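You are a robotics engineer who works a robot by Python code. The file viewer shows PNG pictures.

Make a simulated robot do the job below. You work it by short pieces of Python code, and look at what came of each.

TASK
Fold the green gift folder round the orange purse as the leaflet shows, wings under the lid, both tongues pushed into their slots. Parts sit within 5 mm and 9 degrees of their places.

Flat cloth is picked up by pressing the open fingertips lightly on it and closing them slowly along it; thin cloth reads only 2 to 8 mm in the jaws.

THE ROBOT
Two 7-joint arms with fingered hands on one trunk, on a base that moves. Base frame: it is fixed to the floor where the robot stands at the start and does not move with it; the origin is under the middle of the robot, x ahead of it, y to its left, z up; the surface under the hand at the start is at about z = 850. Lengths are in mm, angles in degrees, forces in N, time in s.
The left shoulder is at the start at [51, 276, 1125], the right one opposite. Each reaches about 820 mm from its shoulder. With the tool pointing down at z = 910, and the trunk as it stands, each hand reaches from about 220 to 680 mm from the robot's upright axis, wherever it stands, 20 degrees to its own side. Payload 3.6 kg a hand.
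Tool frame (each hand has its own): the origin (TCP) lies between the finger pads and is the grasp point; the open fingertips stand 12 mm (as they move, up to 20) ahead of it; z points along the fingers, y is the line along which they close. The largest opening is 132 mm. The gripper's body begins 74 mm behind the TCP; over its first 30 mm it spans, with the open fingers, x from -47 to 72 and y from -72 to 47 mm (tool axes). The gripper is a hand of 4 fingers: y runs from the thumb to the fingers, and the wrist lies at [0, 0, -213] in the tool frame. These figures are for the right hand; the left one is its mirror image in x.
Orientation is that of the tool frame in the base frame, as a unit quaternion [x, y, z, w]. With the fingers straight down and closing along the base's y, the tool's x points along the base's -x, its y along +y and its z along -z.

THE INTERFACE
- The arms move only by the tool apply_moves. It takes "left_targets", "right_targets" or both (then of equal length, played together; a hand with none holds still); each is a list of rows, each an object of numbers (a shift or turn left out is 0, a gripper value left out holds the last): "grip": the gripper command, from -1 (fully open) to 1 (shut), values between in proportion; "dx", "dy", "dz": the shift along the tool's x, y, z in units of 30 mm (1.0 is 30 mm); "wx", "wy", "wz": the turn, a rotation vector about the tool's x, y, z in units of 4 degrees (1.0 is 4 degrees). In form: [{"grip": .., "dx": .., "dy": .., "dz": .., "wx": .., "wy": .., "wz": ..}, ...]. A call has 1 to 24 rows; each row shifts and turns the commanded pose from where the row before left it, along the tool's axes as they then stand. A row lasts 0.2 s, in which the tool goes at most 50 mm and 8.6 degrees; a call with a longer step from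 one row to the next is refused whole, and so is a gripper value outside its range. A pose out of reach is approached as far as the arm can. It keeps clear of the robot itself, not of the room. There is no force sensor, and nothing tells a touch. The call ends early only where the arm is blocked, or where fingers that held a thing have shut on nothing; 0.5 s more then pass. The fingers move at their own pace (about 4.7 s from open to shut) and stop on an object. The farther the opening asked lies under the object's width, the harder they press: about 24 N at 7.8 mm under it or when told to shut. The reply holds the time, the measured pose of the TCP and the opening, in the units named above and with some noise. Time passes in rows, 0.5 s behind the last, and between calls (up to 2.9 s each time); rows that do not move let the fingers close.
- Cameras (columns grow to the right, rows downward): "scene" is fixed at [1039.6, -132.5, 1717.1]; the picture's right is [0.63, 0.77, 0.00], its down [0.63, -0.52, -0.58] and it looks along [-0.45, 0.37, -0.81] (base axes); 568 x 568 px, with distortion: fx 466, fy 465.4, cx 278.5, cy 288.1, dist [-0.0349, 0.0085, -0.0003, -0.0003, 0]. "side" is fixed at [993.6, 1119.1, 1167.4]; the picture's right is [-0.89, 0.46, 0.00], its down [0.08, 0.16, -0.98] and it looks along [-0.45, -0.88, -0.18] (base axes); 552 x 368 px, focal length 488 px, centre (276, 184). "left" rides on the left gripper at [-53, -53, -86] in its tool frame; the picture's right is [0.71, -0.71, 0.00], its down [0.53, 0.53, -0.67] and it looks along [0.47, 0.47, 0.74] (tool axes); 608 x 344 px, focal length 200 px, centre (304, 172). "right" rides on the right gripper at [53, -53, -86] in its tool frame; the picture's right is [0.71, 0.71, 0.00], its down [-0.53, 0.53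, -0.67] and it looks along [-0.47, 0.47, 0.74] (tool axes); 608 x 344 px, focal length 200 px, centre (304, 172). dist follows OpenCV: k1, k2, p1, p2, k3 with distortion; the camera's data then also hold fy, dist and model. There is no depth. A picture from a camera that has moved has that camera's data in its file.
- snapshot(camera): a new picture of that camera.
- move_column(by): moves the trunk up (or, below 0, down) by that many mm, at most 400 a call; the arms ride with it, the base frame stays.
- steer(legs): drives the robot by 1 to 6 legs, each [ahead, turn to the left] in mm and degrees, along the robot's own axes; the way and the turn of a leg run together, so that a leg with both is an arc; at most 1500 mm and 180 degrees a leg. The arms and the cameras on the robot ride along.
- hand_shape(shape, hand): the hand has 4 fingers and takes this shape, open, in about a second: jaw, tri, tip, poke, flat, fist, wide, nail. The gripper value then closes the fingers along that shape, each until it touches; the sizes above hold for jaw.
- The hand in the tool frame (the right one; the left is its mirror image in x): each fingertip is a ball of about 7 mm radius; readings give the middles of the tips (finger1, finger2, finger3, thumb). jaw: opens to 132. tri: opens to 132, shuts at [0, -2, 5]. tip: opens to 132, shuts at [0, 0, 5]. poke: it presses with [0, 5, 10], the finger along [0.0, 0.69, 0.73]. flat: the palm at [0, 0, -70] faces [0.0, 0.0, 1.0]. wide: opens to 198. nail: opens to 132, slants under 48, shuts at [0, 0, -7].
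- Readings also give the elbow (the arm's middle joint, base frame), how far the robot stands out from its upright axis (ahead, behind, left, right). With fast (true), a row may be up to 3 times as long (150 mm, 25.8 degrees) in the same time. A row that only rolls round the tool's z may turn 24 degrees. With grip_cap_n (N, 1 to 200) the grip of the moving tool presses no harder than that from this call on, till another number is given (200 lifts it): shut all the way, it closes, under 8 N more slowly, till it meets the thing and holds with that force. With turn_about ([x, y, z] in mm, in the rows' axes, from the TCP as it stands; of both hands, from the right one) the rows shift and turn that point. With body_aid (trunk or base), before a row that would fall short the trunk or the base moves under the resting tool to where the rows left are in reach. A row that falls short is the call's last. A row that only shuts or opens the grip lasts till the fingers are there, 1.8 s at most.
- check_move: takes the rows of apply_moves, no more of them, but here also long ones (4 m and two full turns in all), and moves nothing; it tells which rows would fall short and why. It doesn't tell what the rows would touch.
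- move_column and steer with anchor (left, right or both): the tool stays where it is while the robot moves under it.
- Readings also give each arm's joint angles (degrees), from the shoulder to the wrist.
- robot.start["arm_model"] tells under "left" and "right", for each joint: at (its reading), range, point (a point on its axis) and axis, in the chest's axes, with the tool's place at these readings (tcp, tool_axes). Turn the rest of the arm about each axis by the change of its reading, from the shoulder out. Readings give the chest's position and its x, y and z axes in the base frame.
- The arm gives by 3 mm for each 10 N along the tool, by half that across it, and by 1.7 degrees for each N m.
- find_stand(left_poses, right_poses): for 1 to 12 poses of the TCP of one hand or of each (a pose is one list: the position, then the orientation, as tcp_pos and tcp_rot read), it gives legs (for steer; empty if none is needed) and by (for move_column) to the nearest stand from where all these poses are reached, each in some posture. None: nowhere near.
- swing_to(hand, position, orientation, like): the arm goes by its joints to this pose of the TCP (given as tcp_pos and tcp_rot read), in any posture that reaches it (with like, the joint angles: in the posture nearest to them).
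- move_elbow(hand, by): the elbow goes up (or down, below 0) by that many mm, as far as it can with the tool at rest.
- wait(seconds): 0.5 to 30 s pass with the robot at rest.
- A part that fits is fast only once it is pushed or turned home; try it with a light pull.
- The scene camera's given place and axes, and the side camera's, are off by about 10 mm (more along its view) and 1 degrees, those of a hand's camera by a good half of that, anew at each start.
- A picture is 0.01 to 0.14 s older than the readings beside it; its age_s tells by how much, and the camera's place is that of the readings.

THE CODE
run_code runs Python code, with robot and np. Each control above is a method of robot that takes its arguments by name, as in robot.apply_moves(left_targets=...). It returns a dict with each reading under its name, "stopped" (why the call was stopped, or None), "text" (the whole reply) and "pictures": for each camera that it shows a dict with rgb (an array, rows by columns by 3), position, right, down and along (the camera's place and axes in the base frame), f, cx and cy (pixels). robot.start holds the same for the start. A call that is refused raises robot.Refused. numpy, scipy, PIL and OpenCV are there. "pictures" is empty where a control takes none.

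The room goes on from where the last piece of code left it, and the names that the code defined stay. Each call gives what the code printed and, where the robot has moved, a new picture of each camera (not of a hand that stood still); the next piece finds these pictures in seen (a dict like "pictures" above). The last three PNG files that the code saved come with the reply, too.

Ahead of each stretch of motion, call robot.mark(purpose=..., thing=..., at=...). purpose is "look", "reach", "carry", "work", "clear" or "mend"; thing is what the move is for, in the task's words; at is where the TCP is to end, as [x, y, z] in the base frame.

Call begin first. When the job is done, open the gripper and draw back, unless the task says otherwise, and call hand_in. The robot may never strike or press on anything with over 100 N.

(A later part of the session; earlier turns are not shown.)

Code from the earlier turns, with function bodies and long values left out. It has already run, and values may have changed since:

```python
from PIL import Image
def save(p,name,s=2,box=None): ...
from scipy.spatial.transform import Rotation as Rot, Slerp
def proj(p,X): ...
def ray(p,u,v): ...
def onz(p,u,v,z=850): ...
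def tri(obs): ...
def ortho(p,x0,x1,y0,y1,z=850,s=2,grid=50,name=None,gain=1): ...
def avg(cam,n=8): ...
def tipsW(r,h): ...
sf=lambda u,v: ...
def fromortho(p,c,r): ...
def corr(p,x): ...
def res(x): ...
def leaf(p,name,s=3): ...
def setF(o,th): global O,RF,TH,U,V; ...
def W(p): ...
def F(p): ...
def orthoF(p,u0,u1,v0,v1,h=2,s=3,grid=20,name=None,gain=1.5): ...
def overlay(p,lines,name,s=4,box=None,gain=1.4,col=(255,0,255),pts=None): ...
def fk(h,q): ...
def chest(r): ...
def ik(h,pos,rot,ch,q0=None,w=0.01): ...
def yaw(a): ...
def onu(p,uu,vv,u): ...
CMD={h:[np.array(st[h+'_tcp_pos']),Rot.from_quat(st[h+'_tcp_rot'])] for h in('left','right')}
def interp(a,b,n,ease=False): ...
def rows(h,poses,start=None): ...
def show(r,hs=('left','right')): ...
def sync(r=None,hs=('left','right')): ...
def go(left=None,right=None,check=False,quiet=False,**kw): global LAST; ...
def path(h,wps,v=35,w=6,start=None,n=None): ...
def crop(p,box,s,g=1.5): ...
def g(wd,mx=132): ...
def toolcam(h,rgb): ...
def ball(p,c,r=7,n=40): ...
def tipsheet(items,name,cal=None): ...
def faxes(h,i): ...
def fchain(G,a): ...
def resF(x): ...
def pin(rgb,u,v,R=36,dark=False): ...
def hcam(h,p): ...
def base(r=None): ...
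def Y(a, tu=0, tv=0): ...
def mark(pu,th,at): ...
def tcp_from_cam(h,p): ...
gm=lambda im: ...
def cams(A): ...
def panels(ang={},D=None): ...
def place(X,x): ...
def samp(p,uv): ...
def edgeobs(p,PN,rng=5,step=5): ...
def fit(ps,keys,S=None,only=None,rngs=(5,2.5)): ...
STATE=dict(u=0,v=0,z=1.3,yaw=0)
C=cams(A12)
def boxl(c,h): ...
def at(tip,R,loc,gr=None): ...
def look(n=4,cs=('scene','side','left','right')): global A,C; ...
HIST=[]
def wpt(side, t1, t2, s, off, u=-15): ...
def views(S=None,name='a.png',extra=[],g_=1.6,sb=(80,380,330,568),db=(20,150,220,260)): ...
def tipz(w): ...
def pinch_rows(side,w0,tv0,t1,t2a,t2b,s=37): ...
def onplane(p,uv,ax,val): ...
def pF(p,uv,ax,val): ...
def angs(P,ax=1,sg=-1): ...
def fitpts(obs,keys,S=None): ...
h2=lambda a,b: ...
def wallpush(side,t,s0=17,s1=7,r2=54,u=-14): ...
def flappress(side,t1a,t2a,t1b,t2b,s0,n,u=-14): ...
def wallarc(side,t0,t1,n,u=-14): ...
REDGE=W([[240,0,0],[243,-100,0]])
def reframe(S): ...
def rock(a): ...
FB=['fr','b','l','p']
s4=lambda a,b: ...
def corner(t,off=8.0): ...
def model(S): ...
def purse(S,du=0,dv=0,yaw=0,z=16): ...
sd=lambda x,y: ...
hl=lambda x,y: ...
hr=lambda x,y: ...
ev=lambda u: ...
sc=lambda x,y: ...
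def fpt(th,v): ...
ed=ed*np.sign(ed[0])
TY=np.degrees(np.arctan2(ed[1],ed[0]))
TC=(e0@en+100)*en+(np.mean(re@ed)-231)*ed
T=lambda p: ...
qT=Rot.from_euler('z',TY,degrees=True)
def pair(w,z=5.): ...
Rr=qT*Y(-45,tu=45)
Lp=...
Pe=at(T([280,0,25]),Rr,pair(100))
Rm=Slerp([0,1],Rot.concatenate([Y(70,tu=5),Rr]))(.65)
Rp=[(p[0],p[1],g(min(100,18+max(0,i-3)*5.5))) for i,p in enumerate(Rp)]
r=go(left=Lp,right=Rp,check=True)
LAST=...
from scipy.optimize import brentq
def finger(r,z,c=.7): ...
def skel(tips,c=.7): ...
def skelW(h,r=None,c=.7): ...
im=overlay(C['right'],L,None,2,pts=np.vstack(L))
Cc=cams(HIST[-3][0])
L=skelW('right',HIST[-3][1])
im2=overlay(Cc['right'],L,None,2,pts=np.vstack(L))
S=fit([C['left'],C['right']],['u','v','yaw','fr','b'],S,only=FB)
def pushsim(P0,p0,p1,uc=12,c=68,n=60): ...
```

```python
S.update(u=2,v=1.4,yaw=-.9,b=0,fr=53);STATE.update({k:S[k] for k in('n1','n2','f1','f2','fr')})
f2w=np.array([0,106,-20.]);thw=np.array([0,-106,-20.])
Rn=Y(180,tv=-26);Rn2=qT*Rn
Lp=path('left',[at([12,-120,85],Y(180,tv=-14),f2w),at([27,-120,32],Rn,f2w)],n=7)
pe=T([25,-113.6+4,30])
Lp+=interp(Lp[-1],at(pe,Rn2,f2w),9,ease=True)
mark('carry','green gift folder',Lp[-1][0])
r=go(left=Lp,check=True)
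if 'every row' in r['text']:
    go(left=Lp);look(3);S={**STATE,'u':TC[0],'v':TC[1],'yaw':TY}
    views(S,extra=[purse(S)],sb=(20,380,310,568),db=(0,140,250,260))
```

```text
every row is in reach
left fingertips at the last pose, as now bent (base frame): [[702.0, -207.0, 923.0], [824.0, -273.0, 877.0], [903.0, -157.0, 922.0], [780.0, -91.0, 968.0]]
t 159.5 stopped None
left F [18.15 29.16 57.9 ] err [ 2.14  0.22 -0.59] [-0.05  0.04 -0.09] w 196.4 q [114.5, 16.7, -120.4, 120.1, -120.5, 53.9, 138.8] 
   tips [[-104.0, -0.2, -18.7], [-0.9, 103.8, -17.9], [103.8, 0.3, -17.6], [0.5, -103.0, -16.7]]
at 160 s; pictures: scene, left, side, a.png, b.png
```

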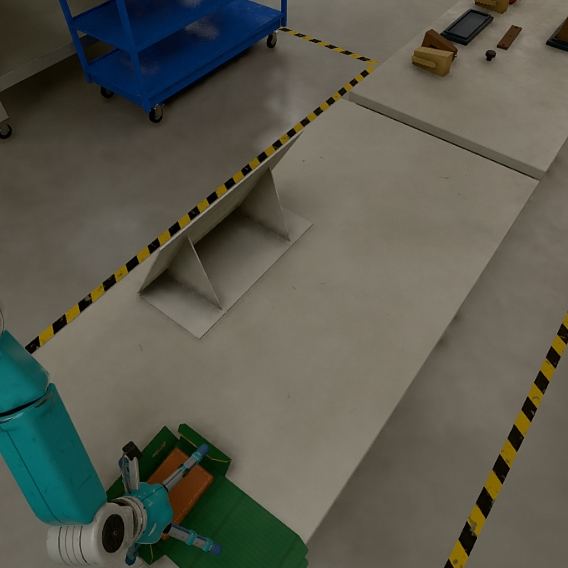

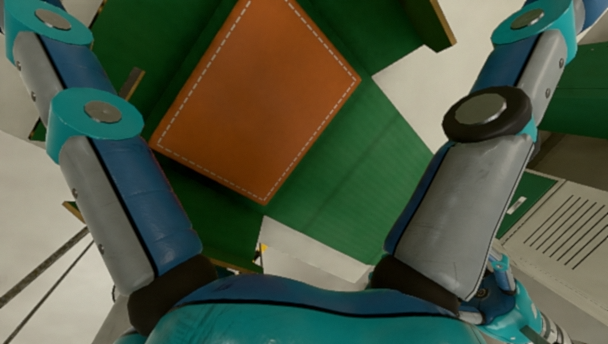

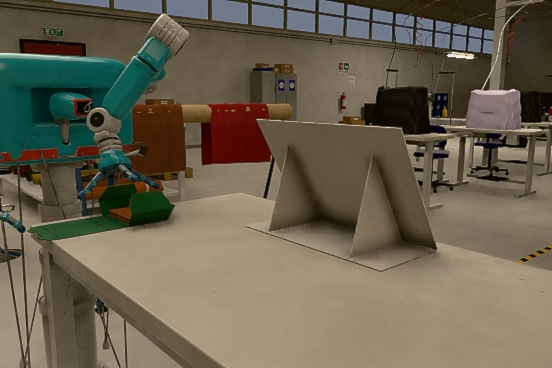

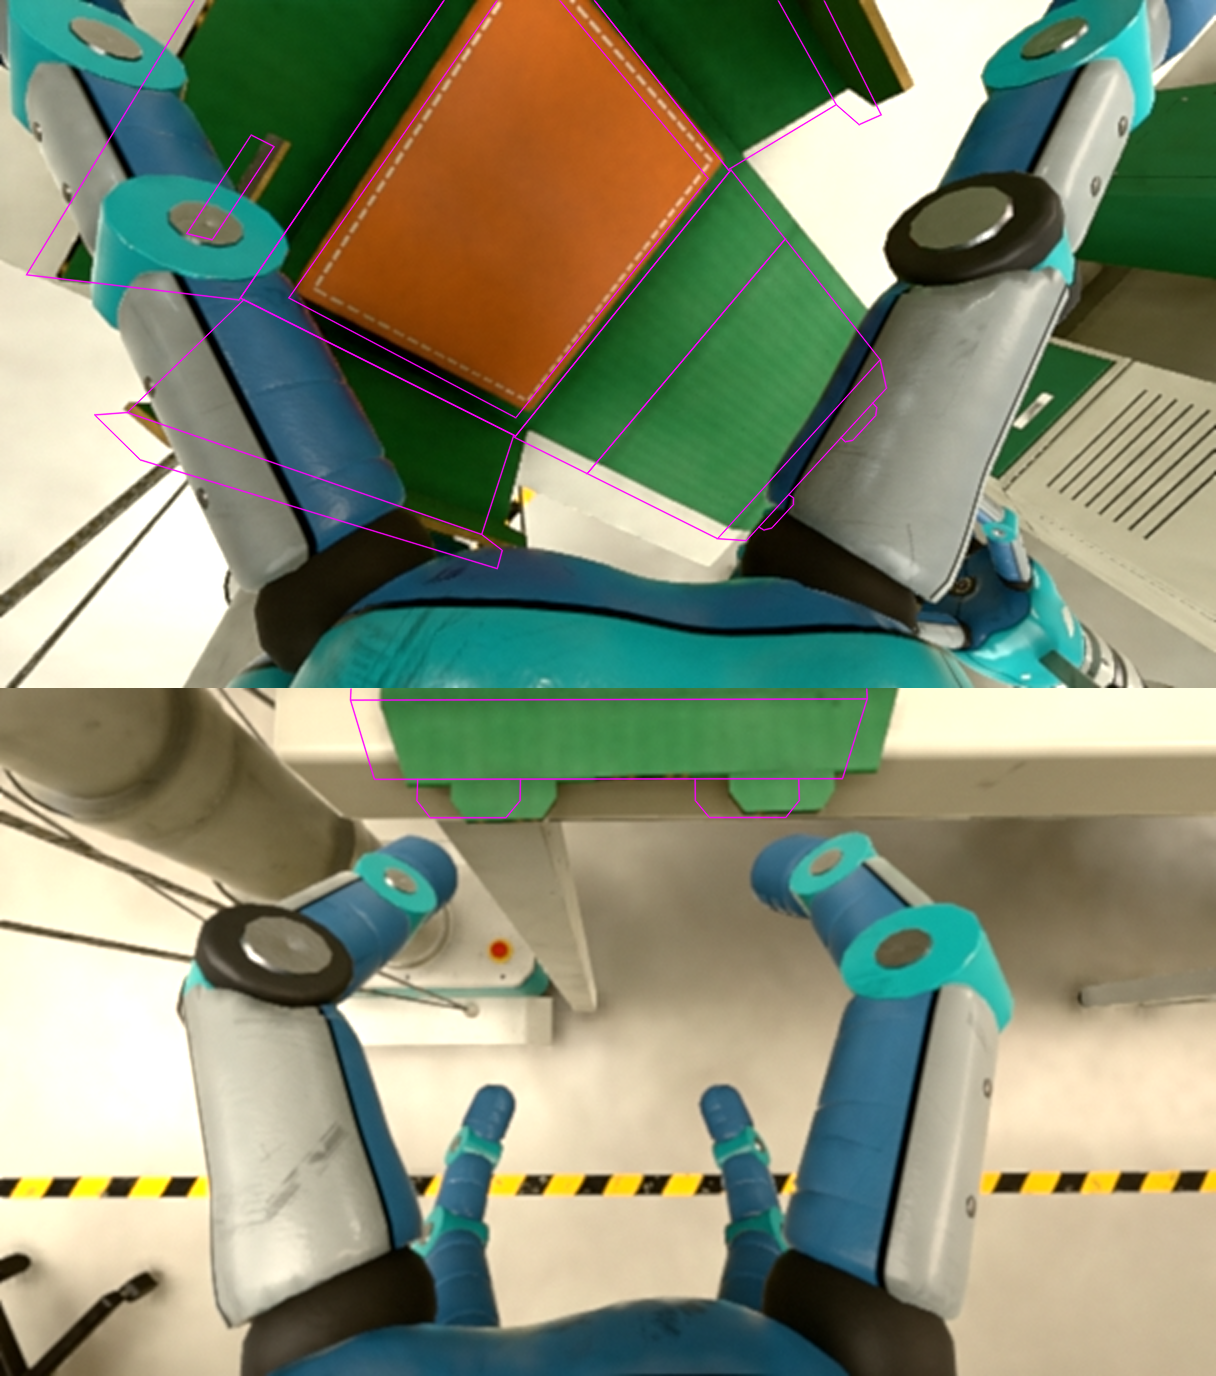

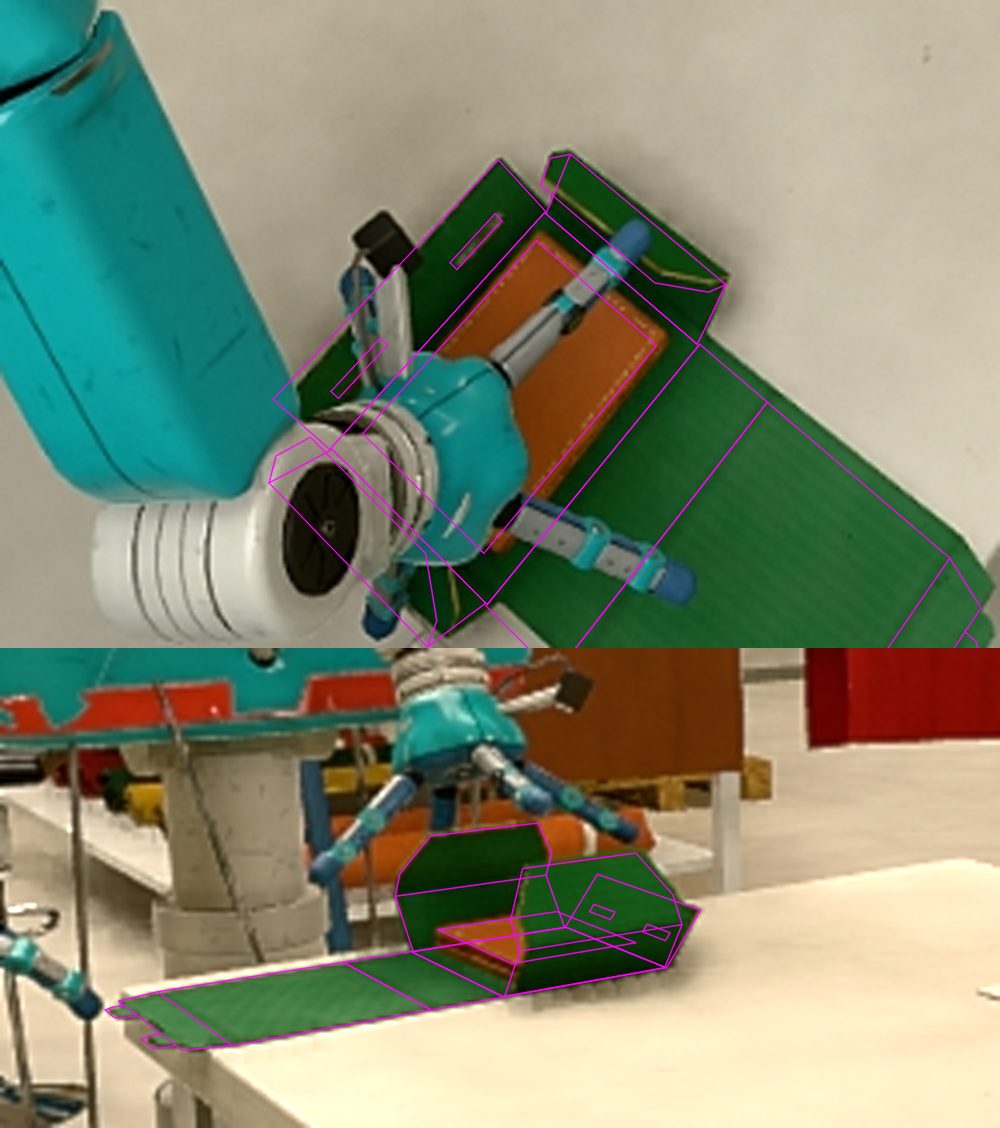

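```python
S=fitpts([('right','p',1,hr(408,784)),('right','p',2,hr(877,769)),('left','base',2,hl(744,153)),('left','base',1,hl(528,429)),('left','fr',1,hl(58,274)),('left','n1',2,hl(505,523)),('left','f1',2,hl(848,90)),('left','f2',3,hl(908,88))],['u','v','yaw','n1','f1','f2','fr'],S)
S1=fit([C['right']],['u','v','yaw'],S,only=['l','p','tn','tf'])
S2=fit([C['left']],['u','v','yaw','fr'],S,only=FB)
S=fit([C['left'],C['right']],['u','v','yaw','fr'],S,only=FB+['tn','tf'])
views(S,extra=[purse(S)],sb=(20,380,310,568),db=(0,140,250,260))
for s in(S1,S2,S): print(F(model(s)['p'])[1:3])
```

```text
{'u': -7.0, 'v': 44.2, 'yaw': -7.6, 'n1': 59.4, 'f1': 56.8, 'f2': 62.3, 'fr': 59.1} res [ 0.8 -0.6  0.5  2.7 -2.6  1.2 -0.5 -1.6 -0.2  0.3 -0.6 -1.3 -0.4 -0.3  0.1  0.1]
{'u': -5.92, 'v': 40.94, 'yaw': -7.02} [11] med 0.28
{'u': -3.36, 'v': 42.97, 'yaw': -7.27, 'fr': 46.38} [62] med 0.36
{'u': -6.33, 'v': 45.44, 'yaw': -8.21, 'fr': 55.88} [59, 13] med 0.7
[[223.99 -55.7    1.  ]
 [240.57  78.89   1.  ]]
[[226.13 -54.68   1.  ]
 [243.3   79.83   1.  ]]
[[221.52 -55.95   1.  ]
 [240.9   78.26   1.  ]]
at 160 s; pictures: a.png, b.png
```

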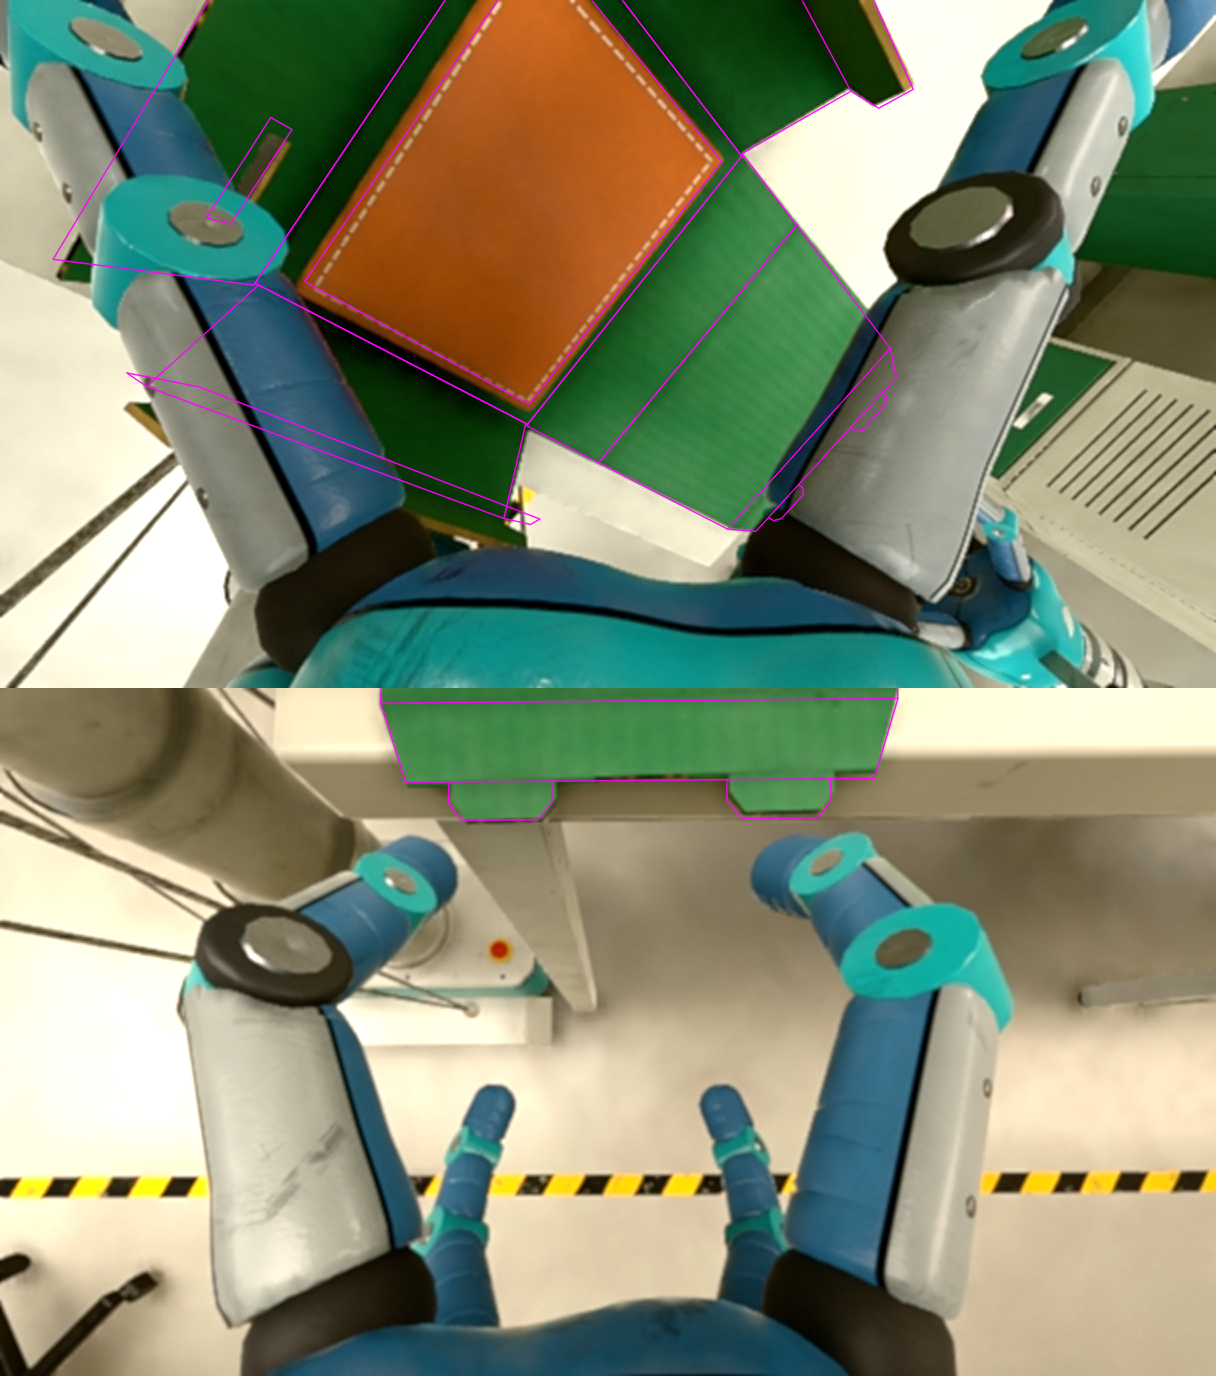

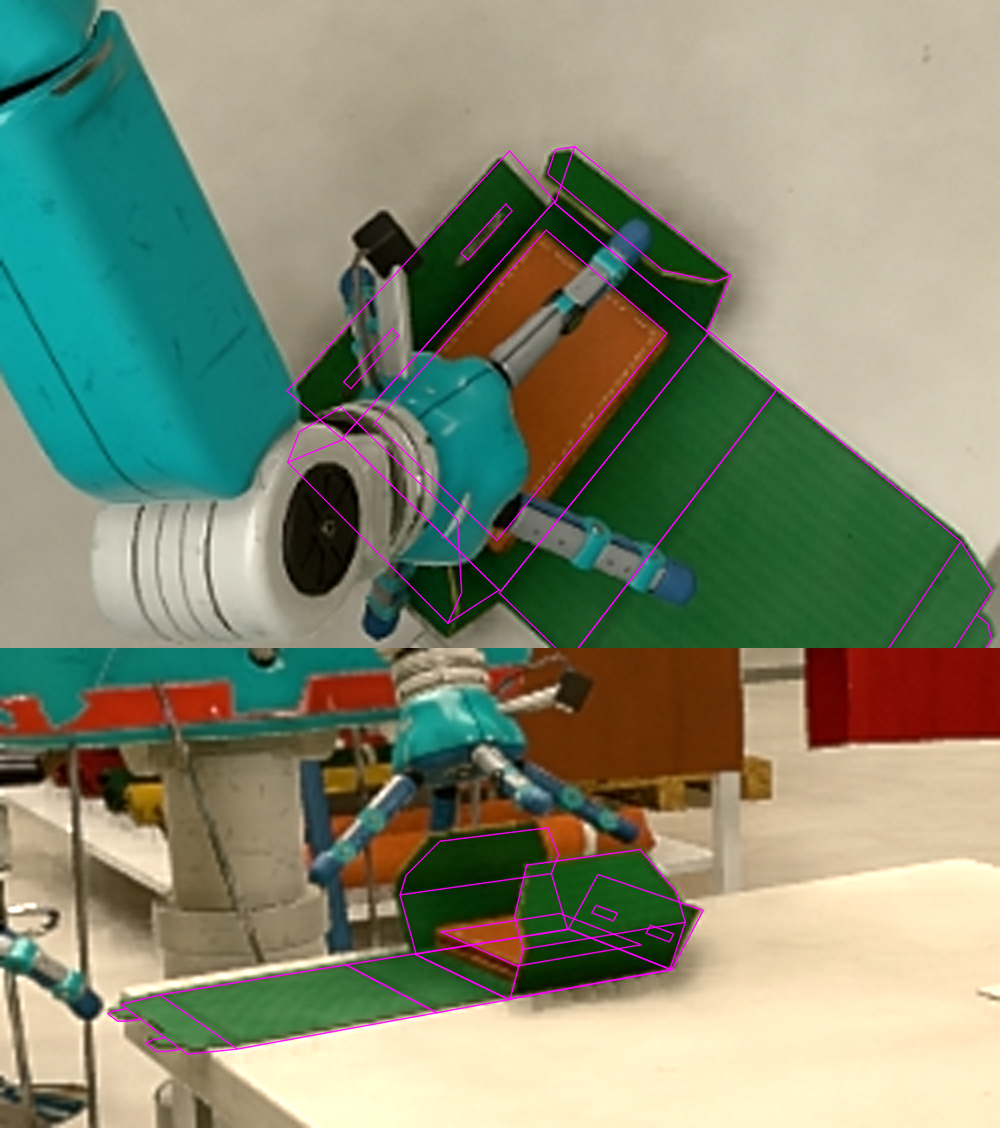

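```python
Sa=fit([C['left']],['u','v','z','yaw','fr','f1','f2','n1','n2'],{**S2,'fr':52,'n1':55,'n2':68,'f1':54,'f2':66},only=FB+['f1','f2','n1','n2','sn'])
im=overlay(C['left'],list(model(Sa).values()),None,2,gain=1.8)
Cc=cams(HIST[-2][0]);Sb=fit([Cc['left']],['u','v','z','yaw','fr','f1','f2','n1','n2'],{**STATE,'u':2.3,'v':1.7,'yaw':-.5},only=FB+['f1','f2','n1','n2','sn'])
im2=overlay(Cc['left'],list(model(Sb).values()),None,2,gain=1.8)
Image.fromarray(np.vstack([im,im2])).save('a.png')
```

```text
{'u': -6.05, 'v': 43.41, 'z': 2.85, 'yaw': -7.04, 'fr': 56.44, 'f1': 55.3, 'f2': 63.71, 'n1': 54.68, 'n2': 69.71} [86] med 0.16
{'u': 2.1, 'v': 1.97, 'z': 1.32, 'yaw': -0.62, 'fr': 52.99, 'f1': 54.78, 'f2': 65.7, 'n1': 50.77, 'n2': 74.32} [145] med 0.17
at 160 s; pictures: a.png
```

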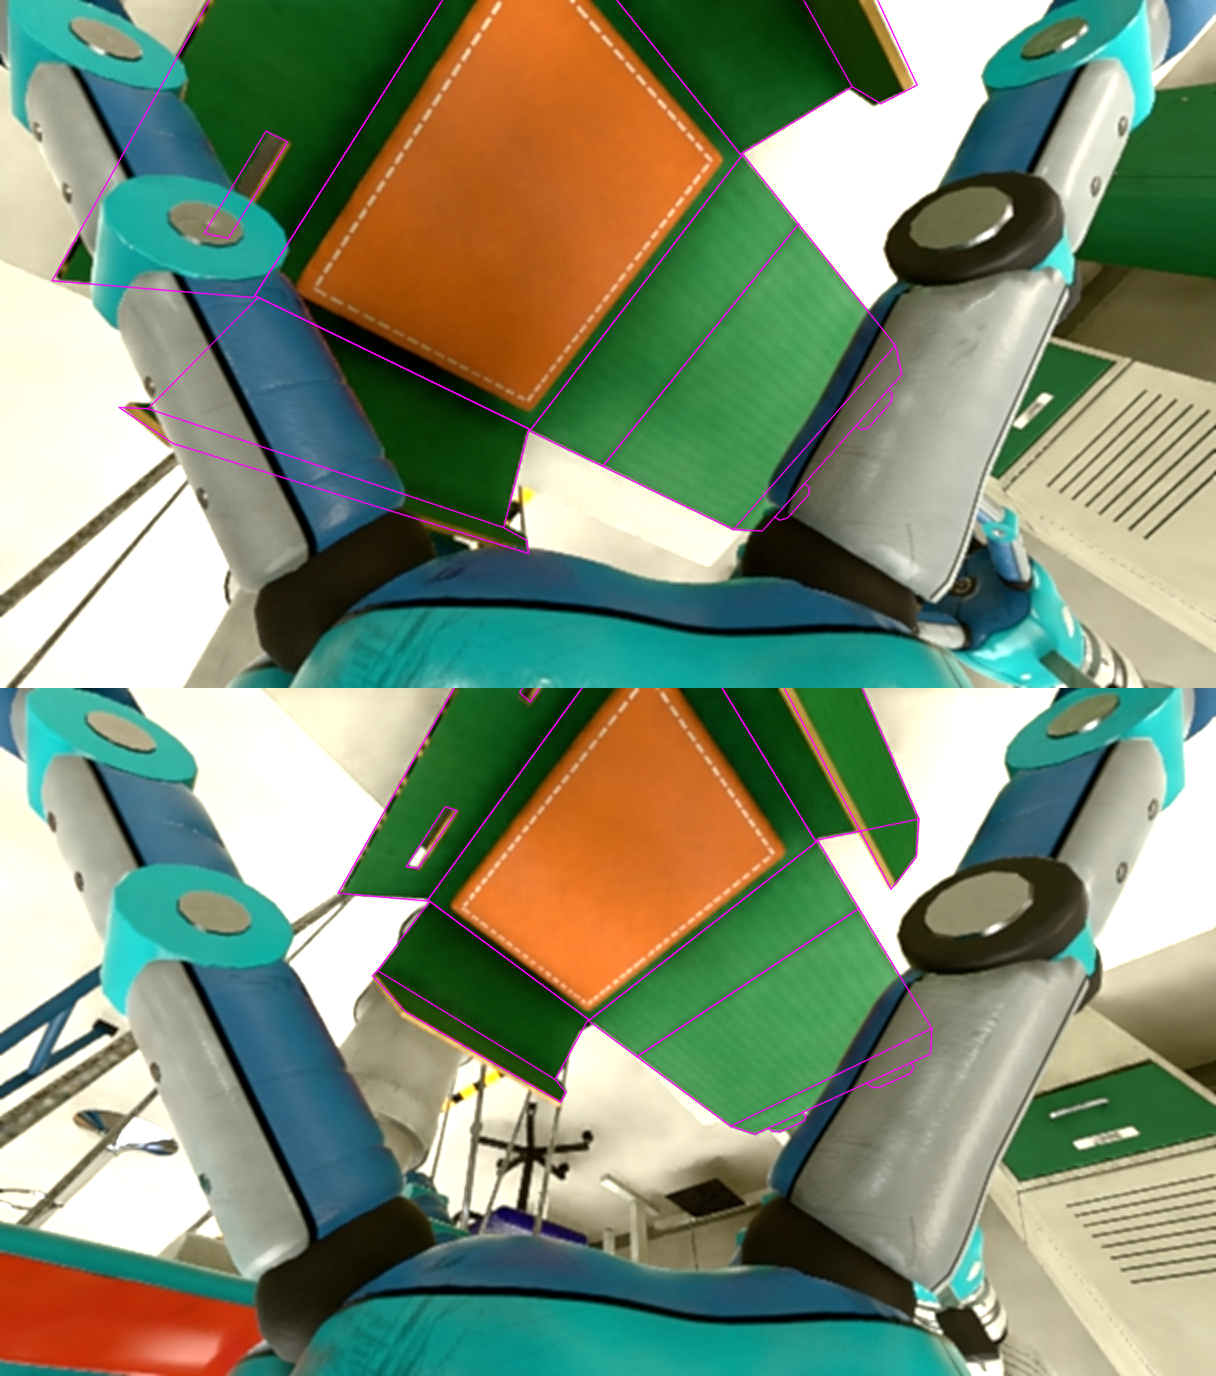

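```python
reframe({'u':-6,'v':42,'yaw':-7.15});STATE.update(fr=55,f1=54,f2=66,n1=55,n2=69)
f2w=np.array([0,104,-18.]);thw=np.array([0,-104,-18.])
b0=F(CMD['left'][0]+CMD['left'][1].apply(f2w));print('ball',b0,'REDGE',F(np.array(REDGE)))
Rr=Y(-45,tu=45);pr=pair(99)
Rp=path('right',[at([215,0,24],Rr,pr),at([207,0,13],Rr,pr),at([207,0,4.5],Rr,pr)],n=8,v=12)
mark('mend','wings of the green gift folder',Rp[-1][0])
go(right=Rp,grip_cap_n=200)
corner=lambda side,t,u:np.array([u,side*(75+43*np.cos(np.radians(t))),1.3+43*np.sin(np.radians(t))])
off=b0-corner(-1,55,b0[0]);print(off)
Rn=CMD['left'][1]
Lp=[at(corner(-1,t,b0[0])+off,Rn,f2w)[:2] for t in(62,72,84,96,108,117,122)]
mark('mend','wings of the green gift folder',Lp[-1][0])
r=go(left=Lp,check=True)
if 'every row' in r['text'] and not LAST['stopped']:
    go(left=Lp);look(3);STATE['n1']=122
    views(STATE,extra=[purse(STATE)],sb=(20,380,310,568),db=(0,140,250,260))
```

```text
ball [  20.85 -111.54   29.08] REDGE [[230.6   31.3    0.  ]
 [228.02 -68.71   0.  ]]
t 161.5 stopped None
right F [239.12  -0.46 -18.  ] err [ 0.33 -0.46  2.21] [0.16 0.19 0.08] w 99.4 q [41.4, 59.8, -68.1, 103.5, 105.5, -39.9, 71.5] 
   tips [[57.3, -0.2, 5.7], [-0.1, 56.3, 5.4], [-56.4, -0.2, 4.6], [-0.1, -56.2, 5.1]]
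[  0.   -11.88  -7.44]
every row is in reach
left fingertips at the last pose, as now bent (base frame): [[688.0, -161.0, 925.0], [812.0, -229.0, 880.0], [890.0, -112.0, 925.0], [767.0, -46.0, 969.0]]
t 163.4 stopped None
left F [25.11 35.38 59.2 ] err [ 1.64 -1.86 -0.53] [ 0.12  0.23 -0.03] w 196.3 q [114.0, 18.7, -122.4, 112.6, -116.8, 48.7, 129.4] 
   tips [[-104.0, -0.2, -18.7], [0.4, 105.0, -19.0], [103.8, 0.3, -17.6], [0.5, -103.0, -16.7]]
at 163 s; pictures: scene, right, left, side, a.png, b.png
```

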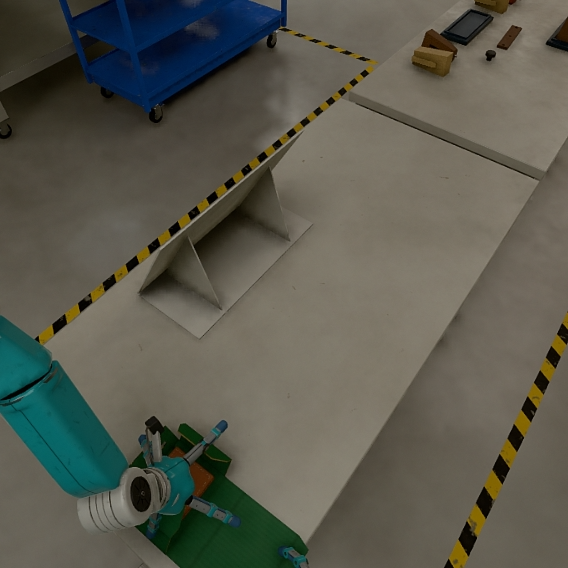

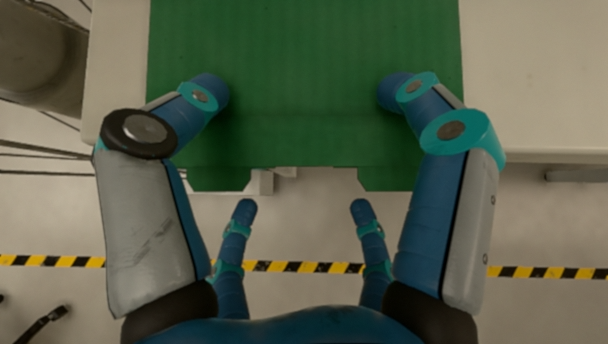

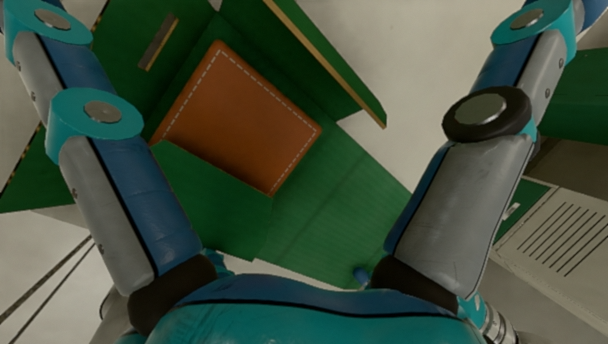

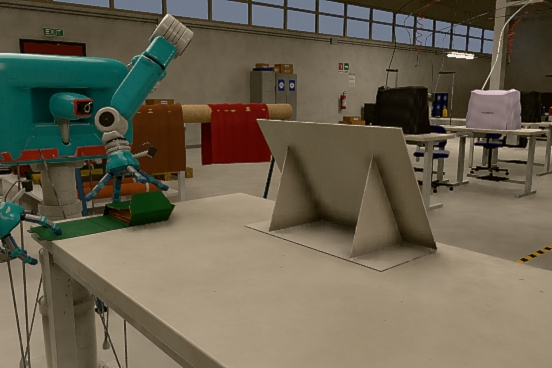

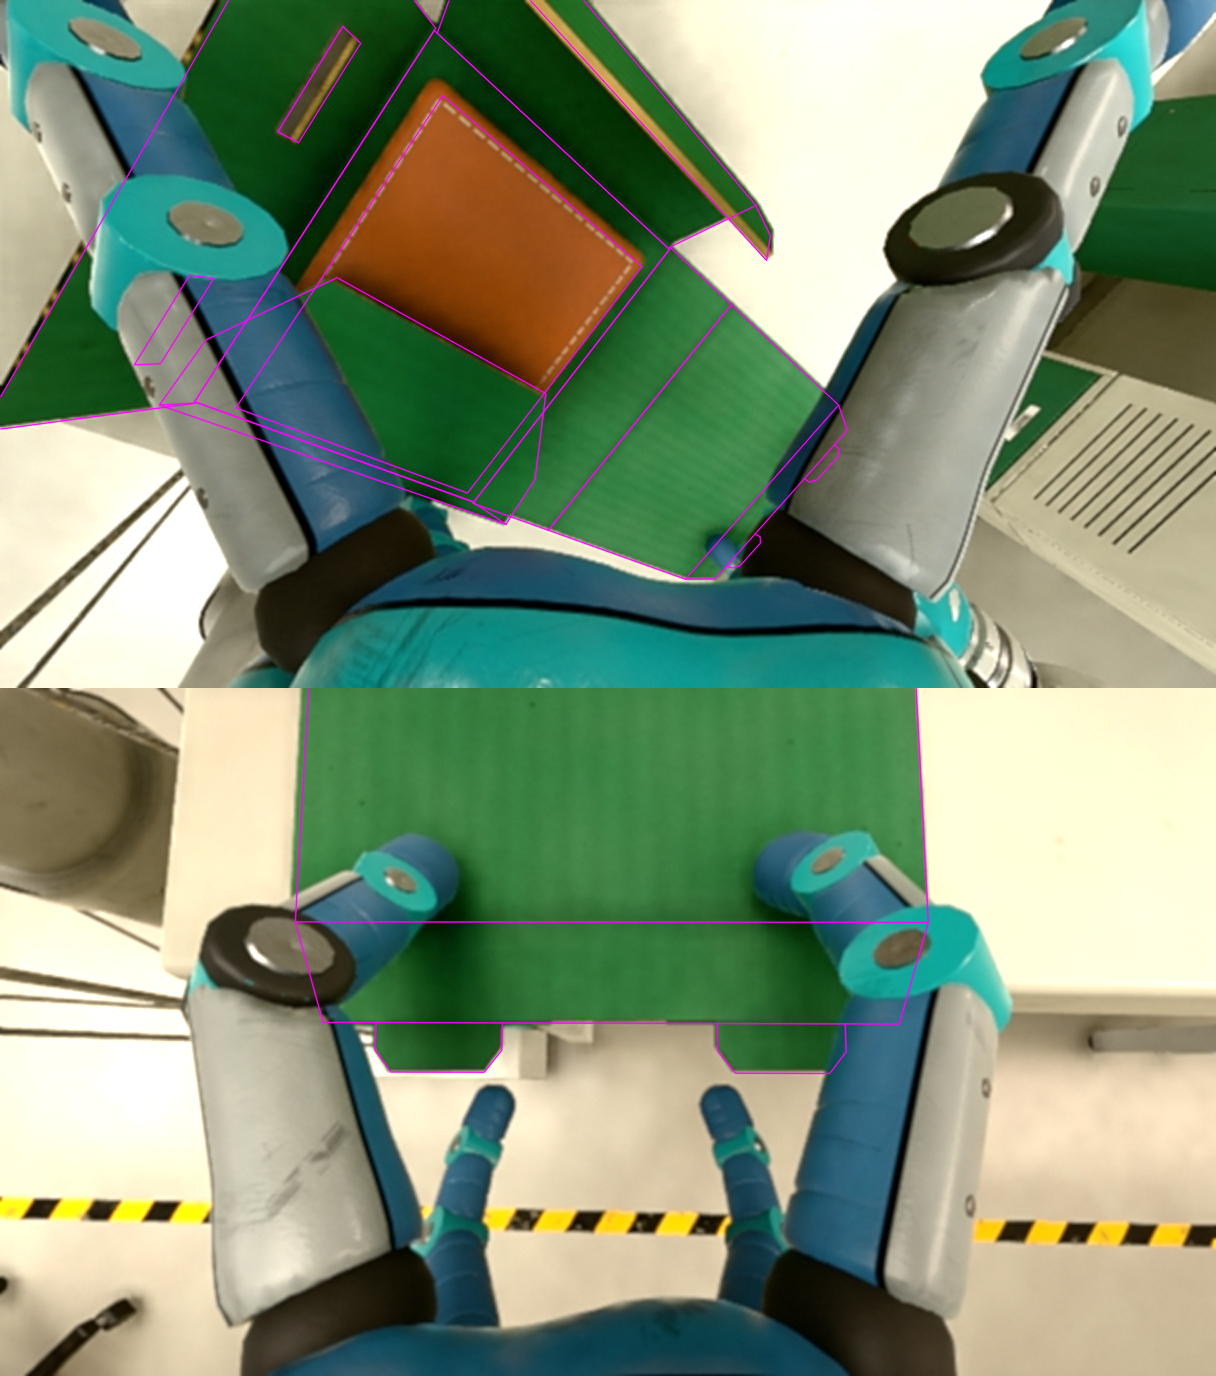

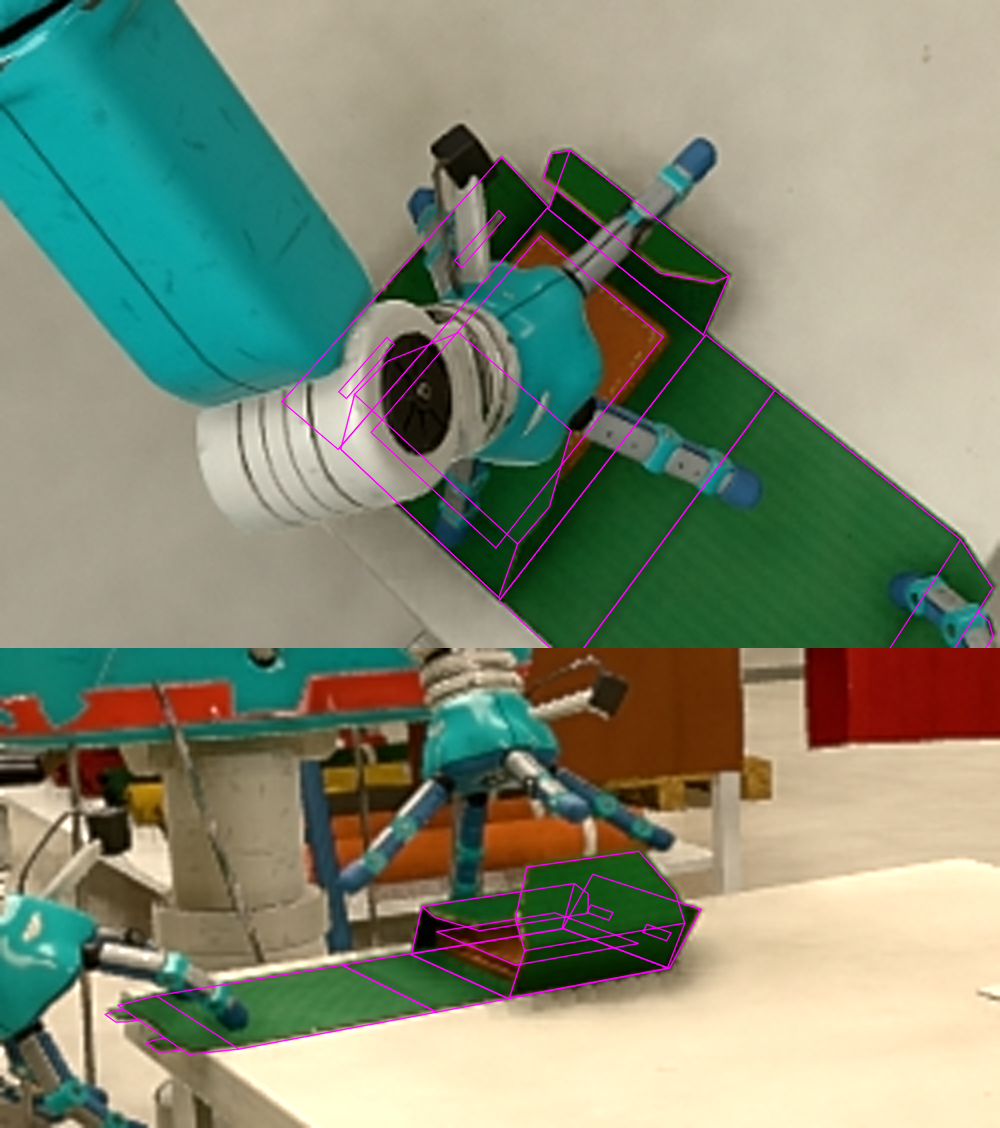

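```python
Rf=Y(180,tv=26);offf=np.array([0,11.9,-7.])
Lp=path('left',[at(corner(-1,90,21)+off,Rn,f2w),at([21,-110,40],Y(179,tv=-21),f2w),(W([21,0,60]),Y(180)),at([21,119,32],Rf,thw)],n=14,v=18)
Lq=[at(corner(1,t,21)+offf,Rf,thw)[:2] for t in(55,63,73,85,97,109,118,123)]
mark('mend','wings of the green gift folder',Lq[-1][0])
r=go(left=Lp+Lq,check=True)
if 'every row' in r['text']:
    go(left=Lp+Lq);look(3);STATE.update(n1=61,f1=122)
    S=fit([C['left']],['u','v','z','yaw','n1','n2','f1','f2'],STATE,only=FB+['f1','f2','n1','n2'])
    views(S,extra=[purse(S)],sb=(20,380,310,568),db=(0,140,250,260))
```

```text
every row is in reach
left fingertips at the last pose, as now bent (base frame): [[703.0, -222.0, 925.0], [828.0, -285.0, 972.0], [903.0, -167.0, 925.0], [779.0, -106.0, 879.0]]
t 168.3 stopped None
left F [ 21.26 -37.68  59.3 ] err [ 0.26  0.2  -0.48] [ 0.25  0.17 -0.07] w 196.1 q [95.7, 25.9, -105.6, 89.7, -53.6, 66.2, 66.4] 
   tips [[-104.0, -0.2, -18.7], [0.1, 103.9, -17.0], [103.8, 0.3, -17.6], [-0.6, -105.0, -19.2]]
{'u': -0.39, 'v': -1.17, 'z': 0.78, 'yaw': 0.38, 'n1': 63.02, 'n2': 69.79, 'f1': 122.0, 'f2': 66.0} [83] med 0.14
at 168 s; pictures: scene, left, side, a.png, b.png
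```

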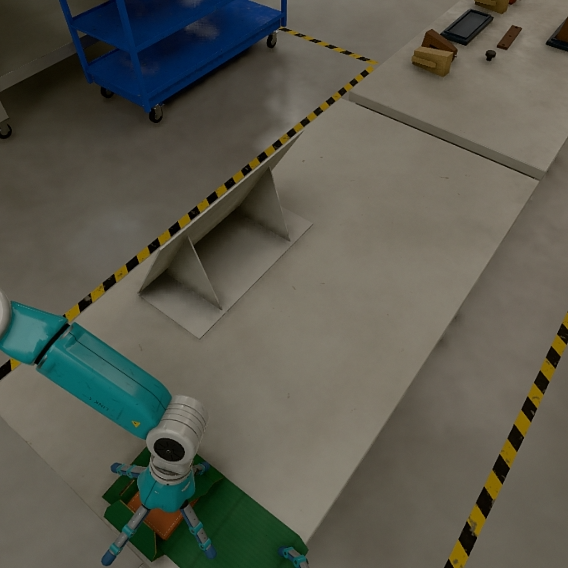

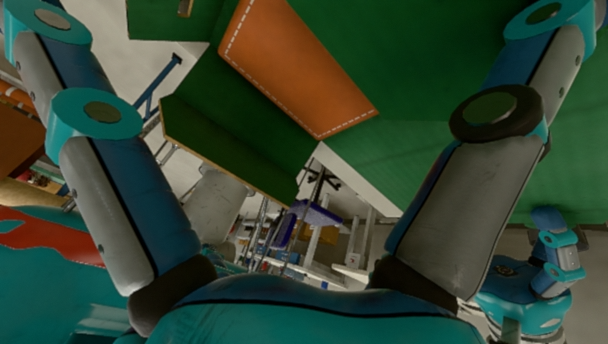

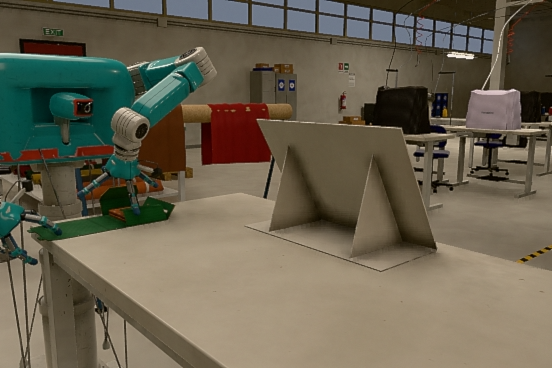

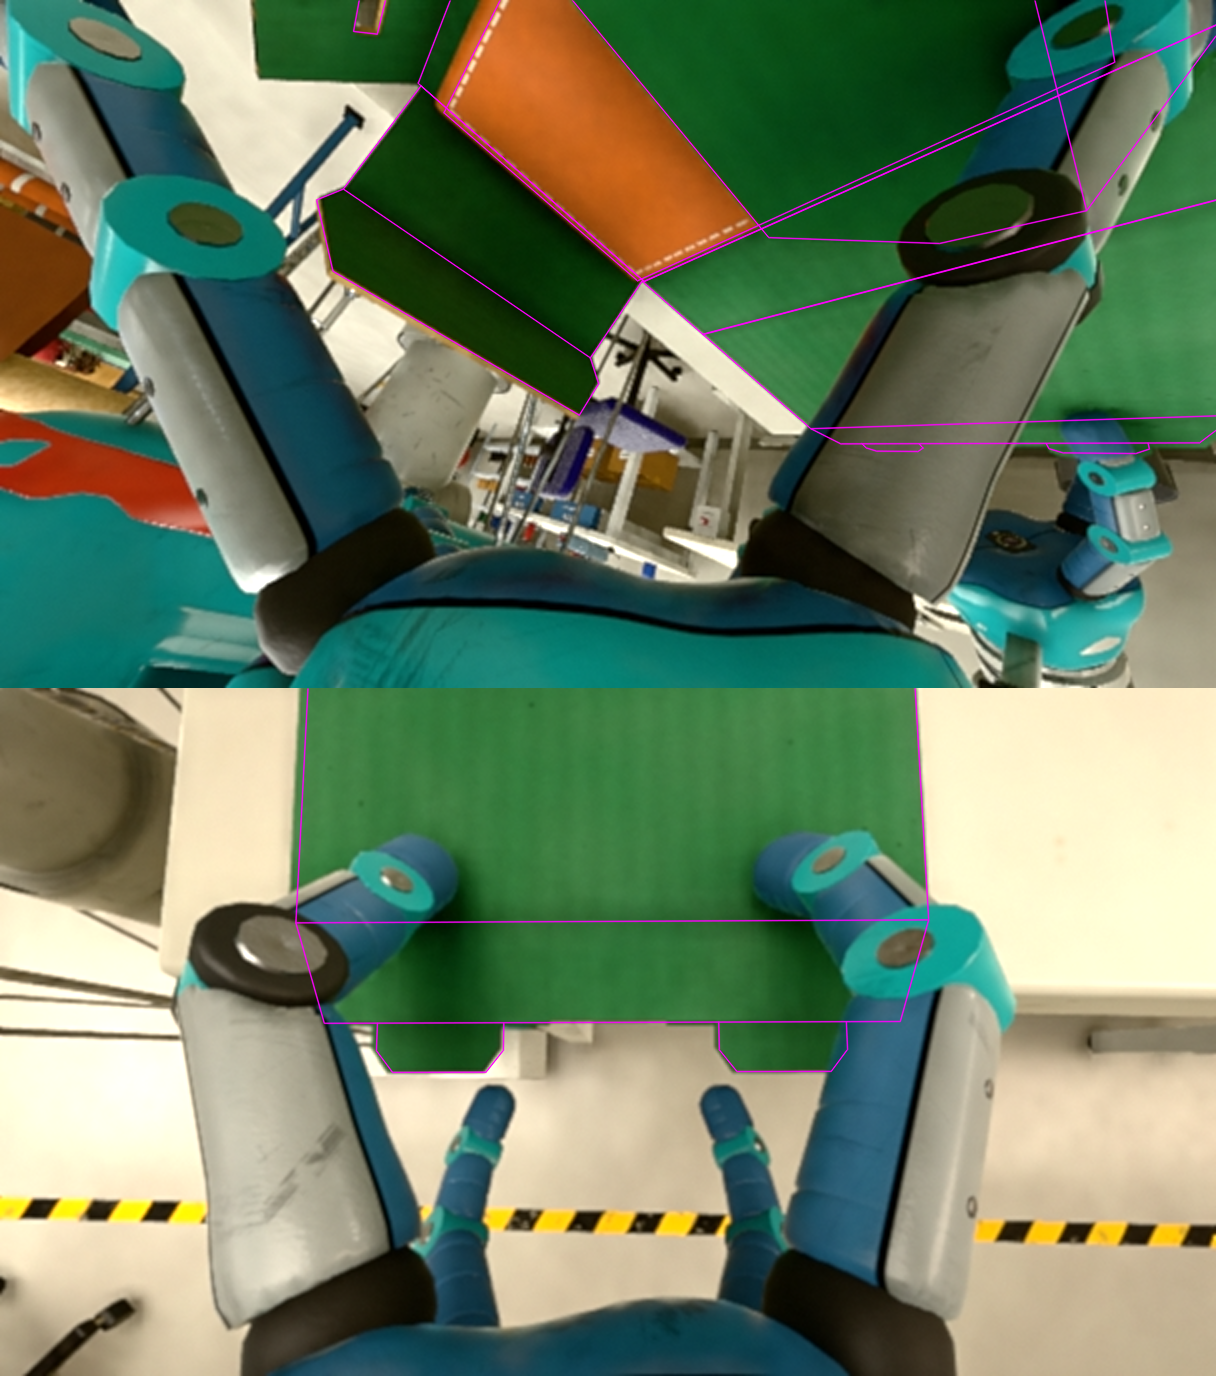

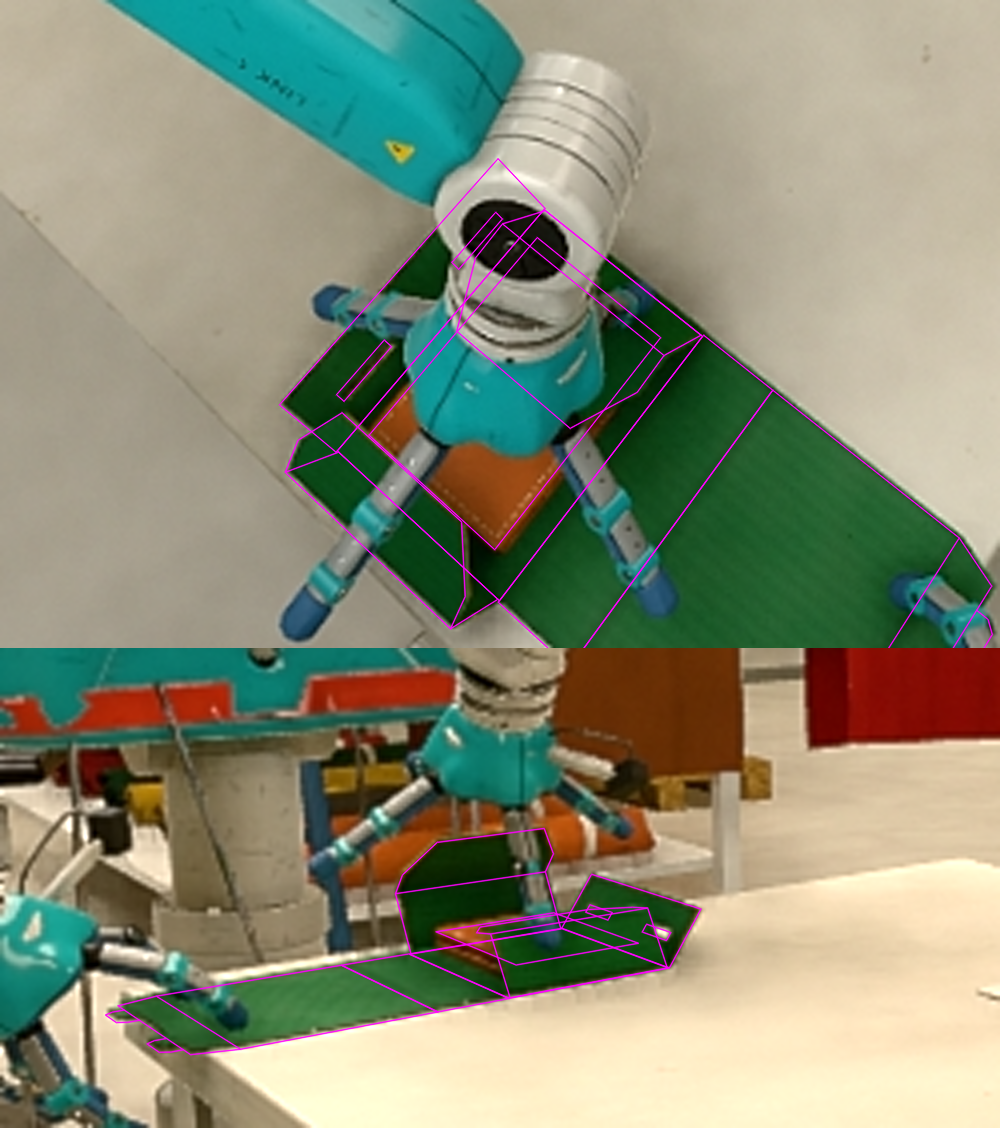

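```python
STATE.update(n1=63,n2=69,f1=62,f2=67)
f3w=np.array([104,0,-18.]);Rh=Y(180,tu=9)
Lp=path('left',[at(corner(1,90,21)+offf,Rf,thw),at([24,108,42],Y(180,tv=21),thw),(W([60,0,68]),Y(180,tu=3,tv=6)),at([222,0,55],Rh,f3w),at([227,0,22],Rh,f3w)],n=14,v=20)
Lp+=interp(Lp[-1],at([227,0,3],Rh,f3w),4,ease=True)
Rt=Y(-45,tu=65)
Rp=[tuple(CMD['right'])]*5+path('right',[at([211,0,19],Rr,pr),at([250,0,22],Y(-45,tu=55),pr),at([268,0,8],Y(-45,tu=62),pr),at([264,0,-8],Rt,pr)],n=12,v=14)
ptw=np.array([f3w,f2w,thw,[-104,0,-18]])
for p in Lp[4:]: print(F(p[0]+p[1].apply(ptw)).round(0).tolist())
mark('reach','tongues of the green gift folder',Rp[-1][0])
r=go(left=Lp,right=Rp,check=True)
if 'every row' in r['text']:
    go(left=Lp,right=Rp);look(3)
    views(STATE,sb=(100,420,380,568),db=(0,140,250,260))
```

```text
[[135.0, 10.0, 79.0], [32.0, -90.0, 110.0], [31.0, 110.0, 53.0], [-72.0, 10.0, 83.0]]
[[149.0, 6.0, 81.0], [45.0, -96.0, 104.0], [44.0, 108.0, 64.0], [-59.0, 6.0, 88.0]]
[[163.0, 2.0, 81.0], [60.0, -101.0, 98.0], [59.0, 106.0, 74.0], [-44.0, 2.0, 91.0]]
[[180.0, 1.0, 77.0], [76.0, -103.0, 93.0], [76.0, 105.0, 77.0], [-28.0, 1.0, 93.0]]
[[199.0, 0.0, 70.0], [95.0, -103.0, 87.0], [95.0, 104.0, 76.0], [-8.0, 1.0, 92.0]]
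[[214.0, 0.0, 63.0], [111.0, -104.0, 79.0], [111.0, 104.0, 74.0], [8.0, 0.0, 90.0]]
[[222.0, -0.0, 55.0], [119.0, -104.0, 71.0], [119.0, 104.0, 71.0], [17.0, 0.0, 87.0]]
[[225.0, 0.0, 46.0], [122.0, -104.0, 62.0], [122.0, 104.0, 62.0], [19.0, 0.0, 78.0]]
[[227.0, -0.0, 33.0], [124.0, -104.0, 50.0], [124.0, 104.0, 50.0], [21.0, 0.0, 66.0]]
[[227.0, -0.0, 22.0], [124.0, -104.0, 38.0], [124.0, 104.0, 38.0], [22.0, -0.0, 55.0]]
[[227.0, -0.0, 18.0], [124.0, -104.0, 34.0], [124.0, 104.0, 34.0], [22.0, 0.0, 51.0]]
[[227.0, -0.0, 12.0], [124.0, -104.0, 29.0], [124.0, 104.0, 29.0], [22.0, 0.0, 45.0]]
[[227.0, -0.0, 7.0], [124.0, -104.0, 23.0], [124.0, 104.0, 23.0], [22.0, -0.0, 39.0]]
[[227.0, -0.0, 3.0], [124.0, -104.0, 19.0], [124.0, 104.0, 19.0], [22.0, 0.0, 36.0]]
every row is in reach
left fingertips at the last pose, as now bent (base frame): [[796.0, -166.0, 884.0], [922.0, -239.0, 868.0], [994.0, -112.0, 851.0], [867.0, -37.0, 869.0]]
right fingertips at the last pose, as now bent (base frame): [[1018.0, -62.0, 843.0], [1050.0, -54.0, 771.0], [1071.0, -130.0, 771.0], [1039.0, -140.0, 843.0]]
t 172.4 stopped None
left F [122.69   1.32   1.2 ] err [ 1.22  1.32 -0.29] [ 0.25 -1.05 -0.06] w 196.5 q [99.9, 0.8, -110.3, 73.1, -73.5, 61.8, 86.4] 
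   tips [[-104.0, -0.2, -18.7], [0.1, 103.9, -17.0], [105.3, -0.2, -19.9], [0.4, -103.0, -16.5]]
right F [285.86   0.69 -41.  ] err [0.45 0.69 1.1 ] [-0.02 -0.36  0.15] w 99.4 q [24.8, 54.5, -52.0, 83.9, 134.1, -54.6, 31.7] 
   tips [[55.5, 0.2, 4.6], [-0.1, 56.3, 5.4], [-56.4, -0.2, 4.6], [0.0, -56.3, 5.4]]
at 172 s; pictures: scene, right, left, side, a.png, b.png
```

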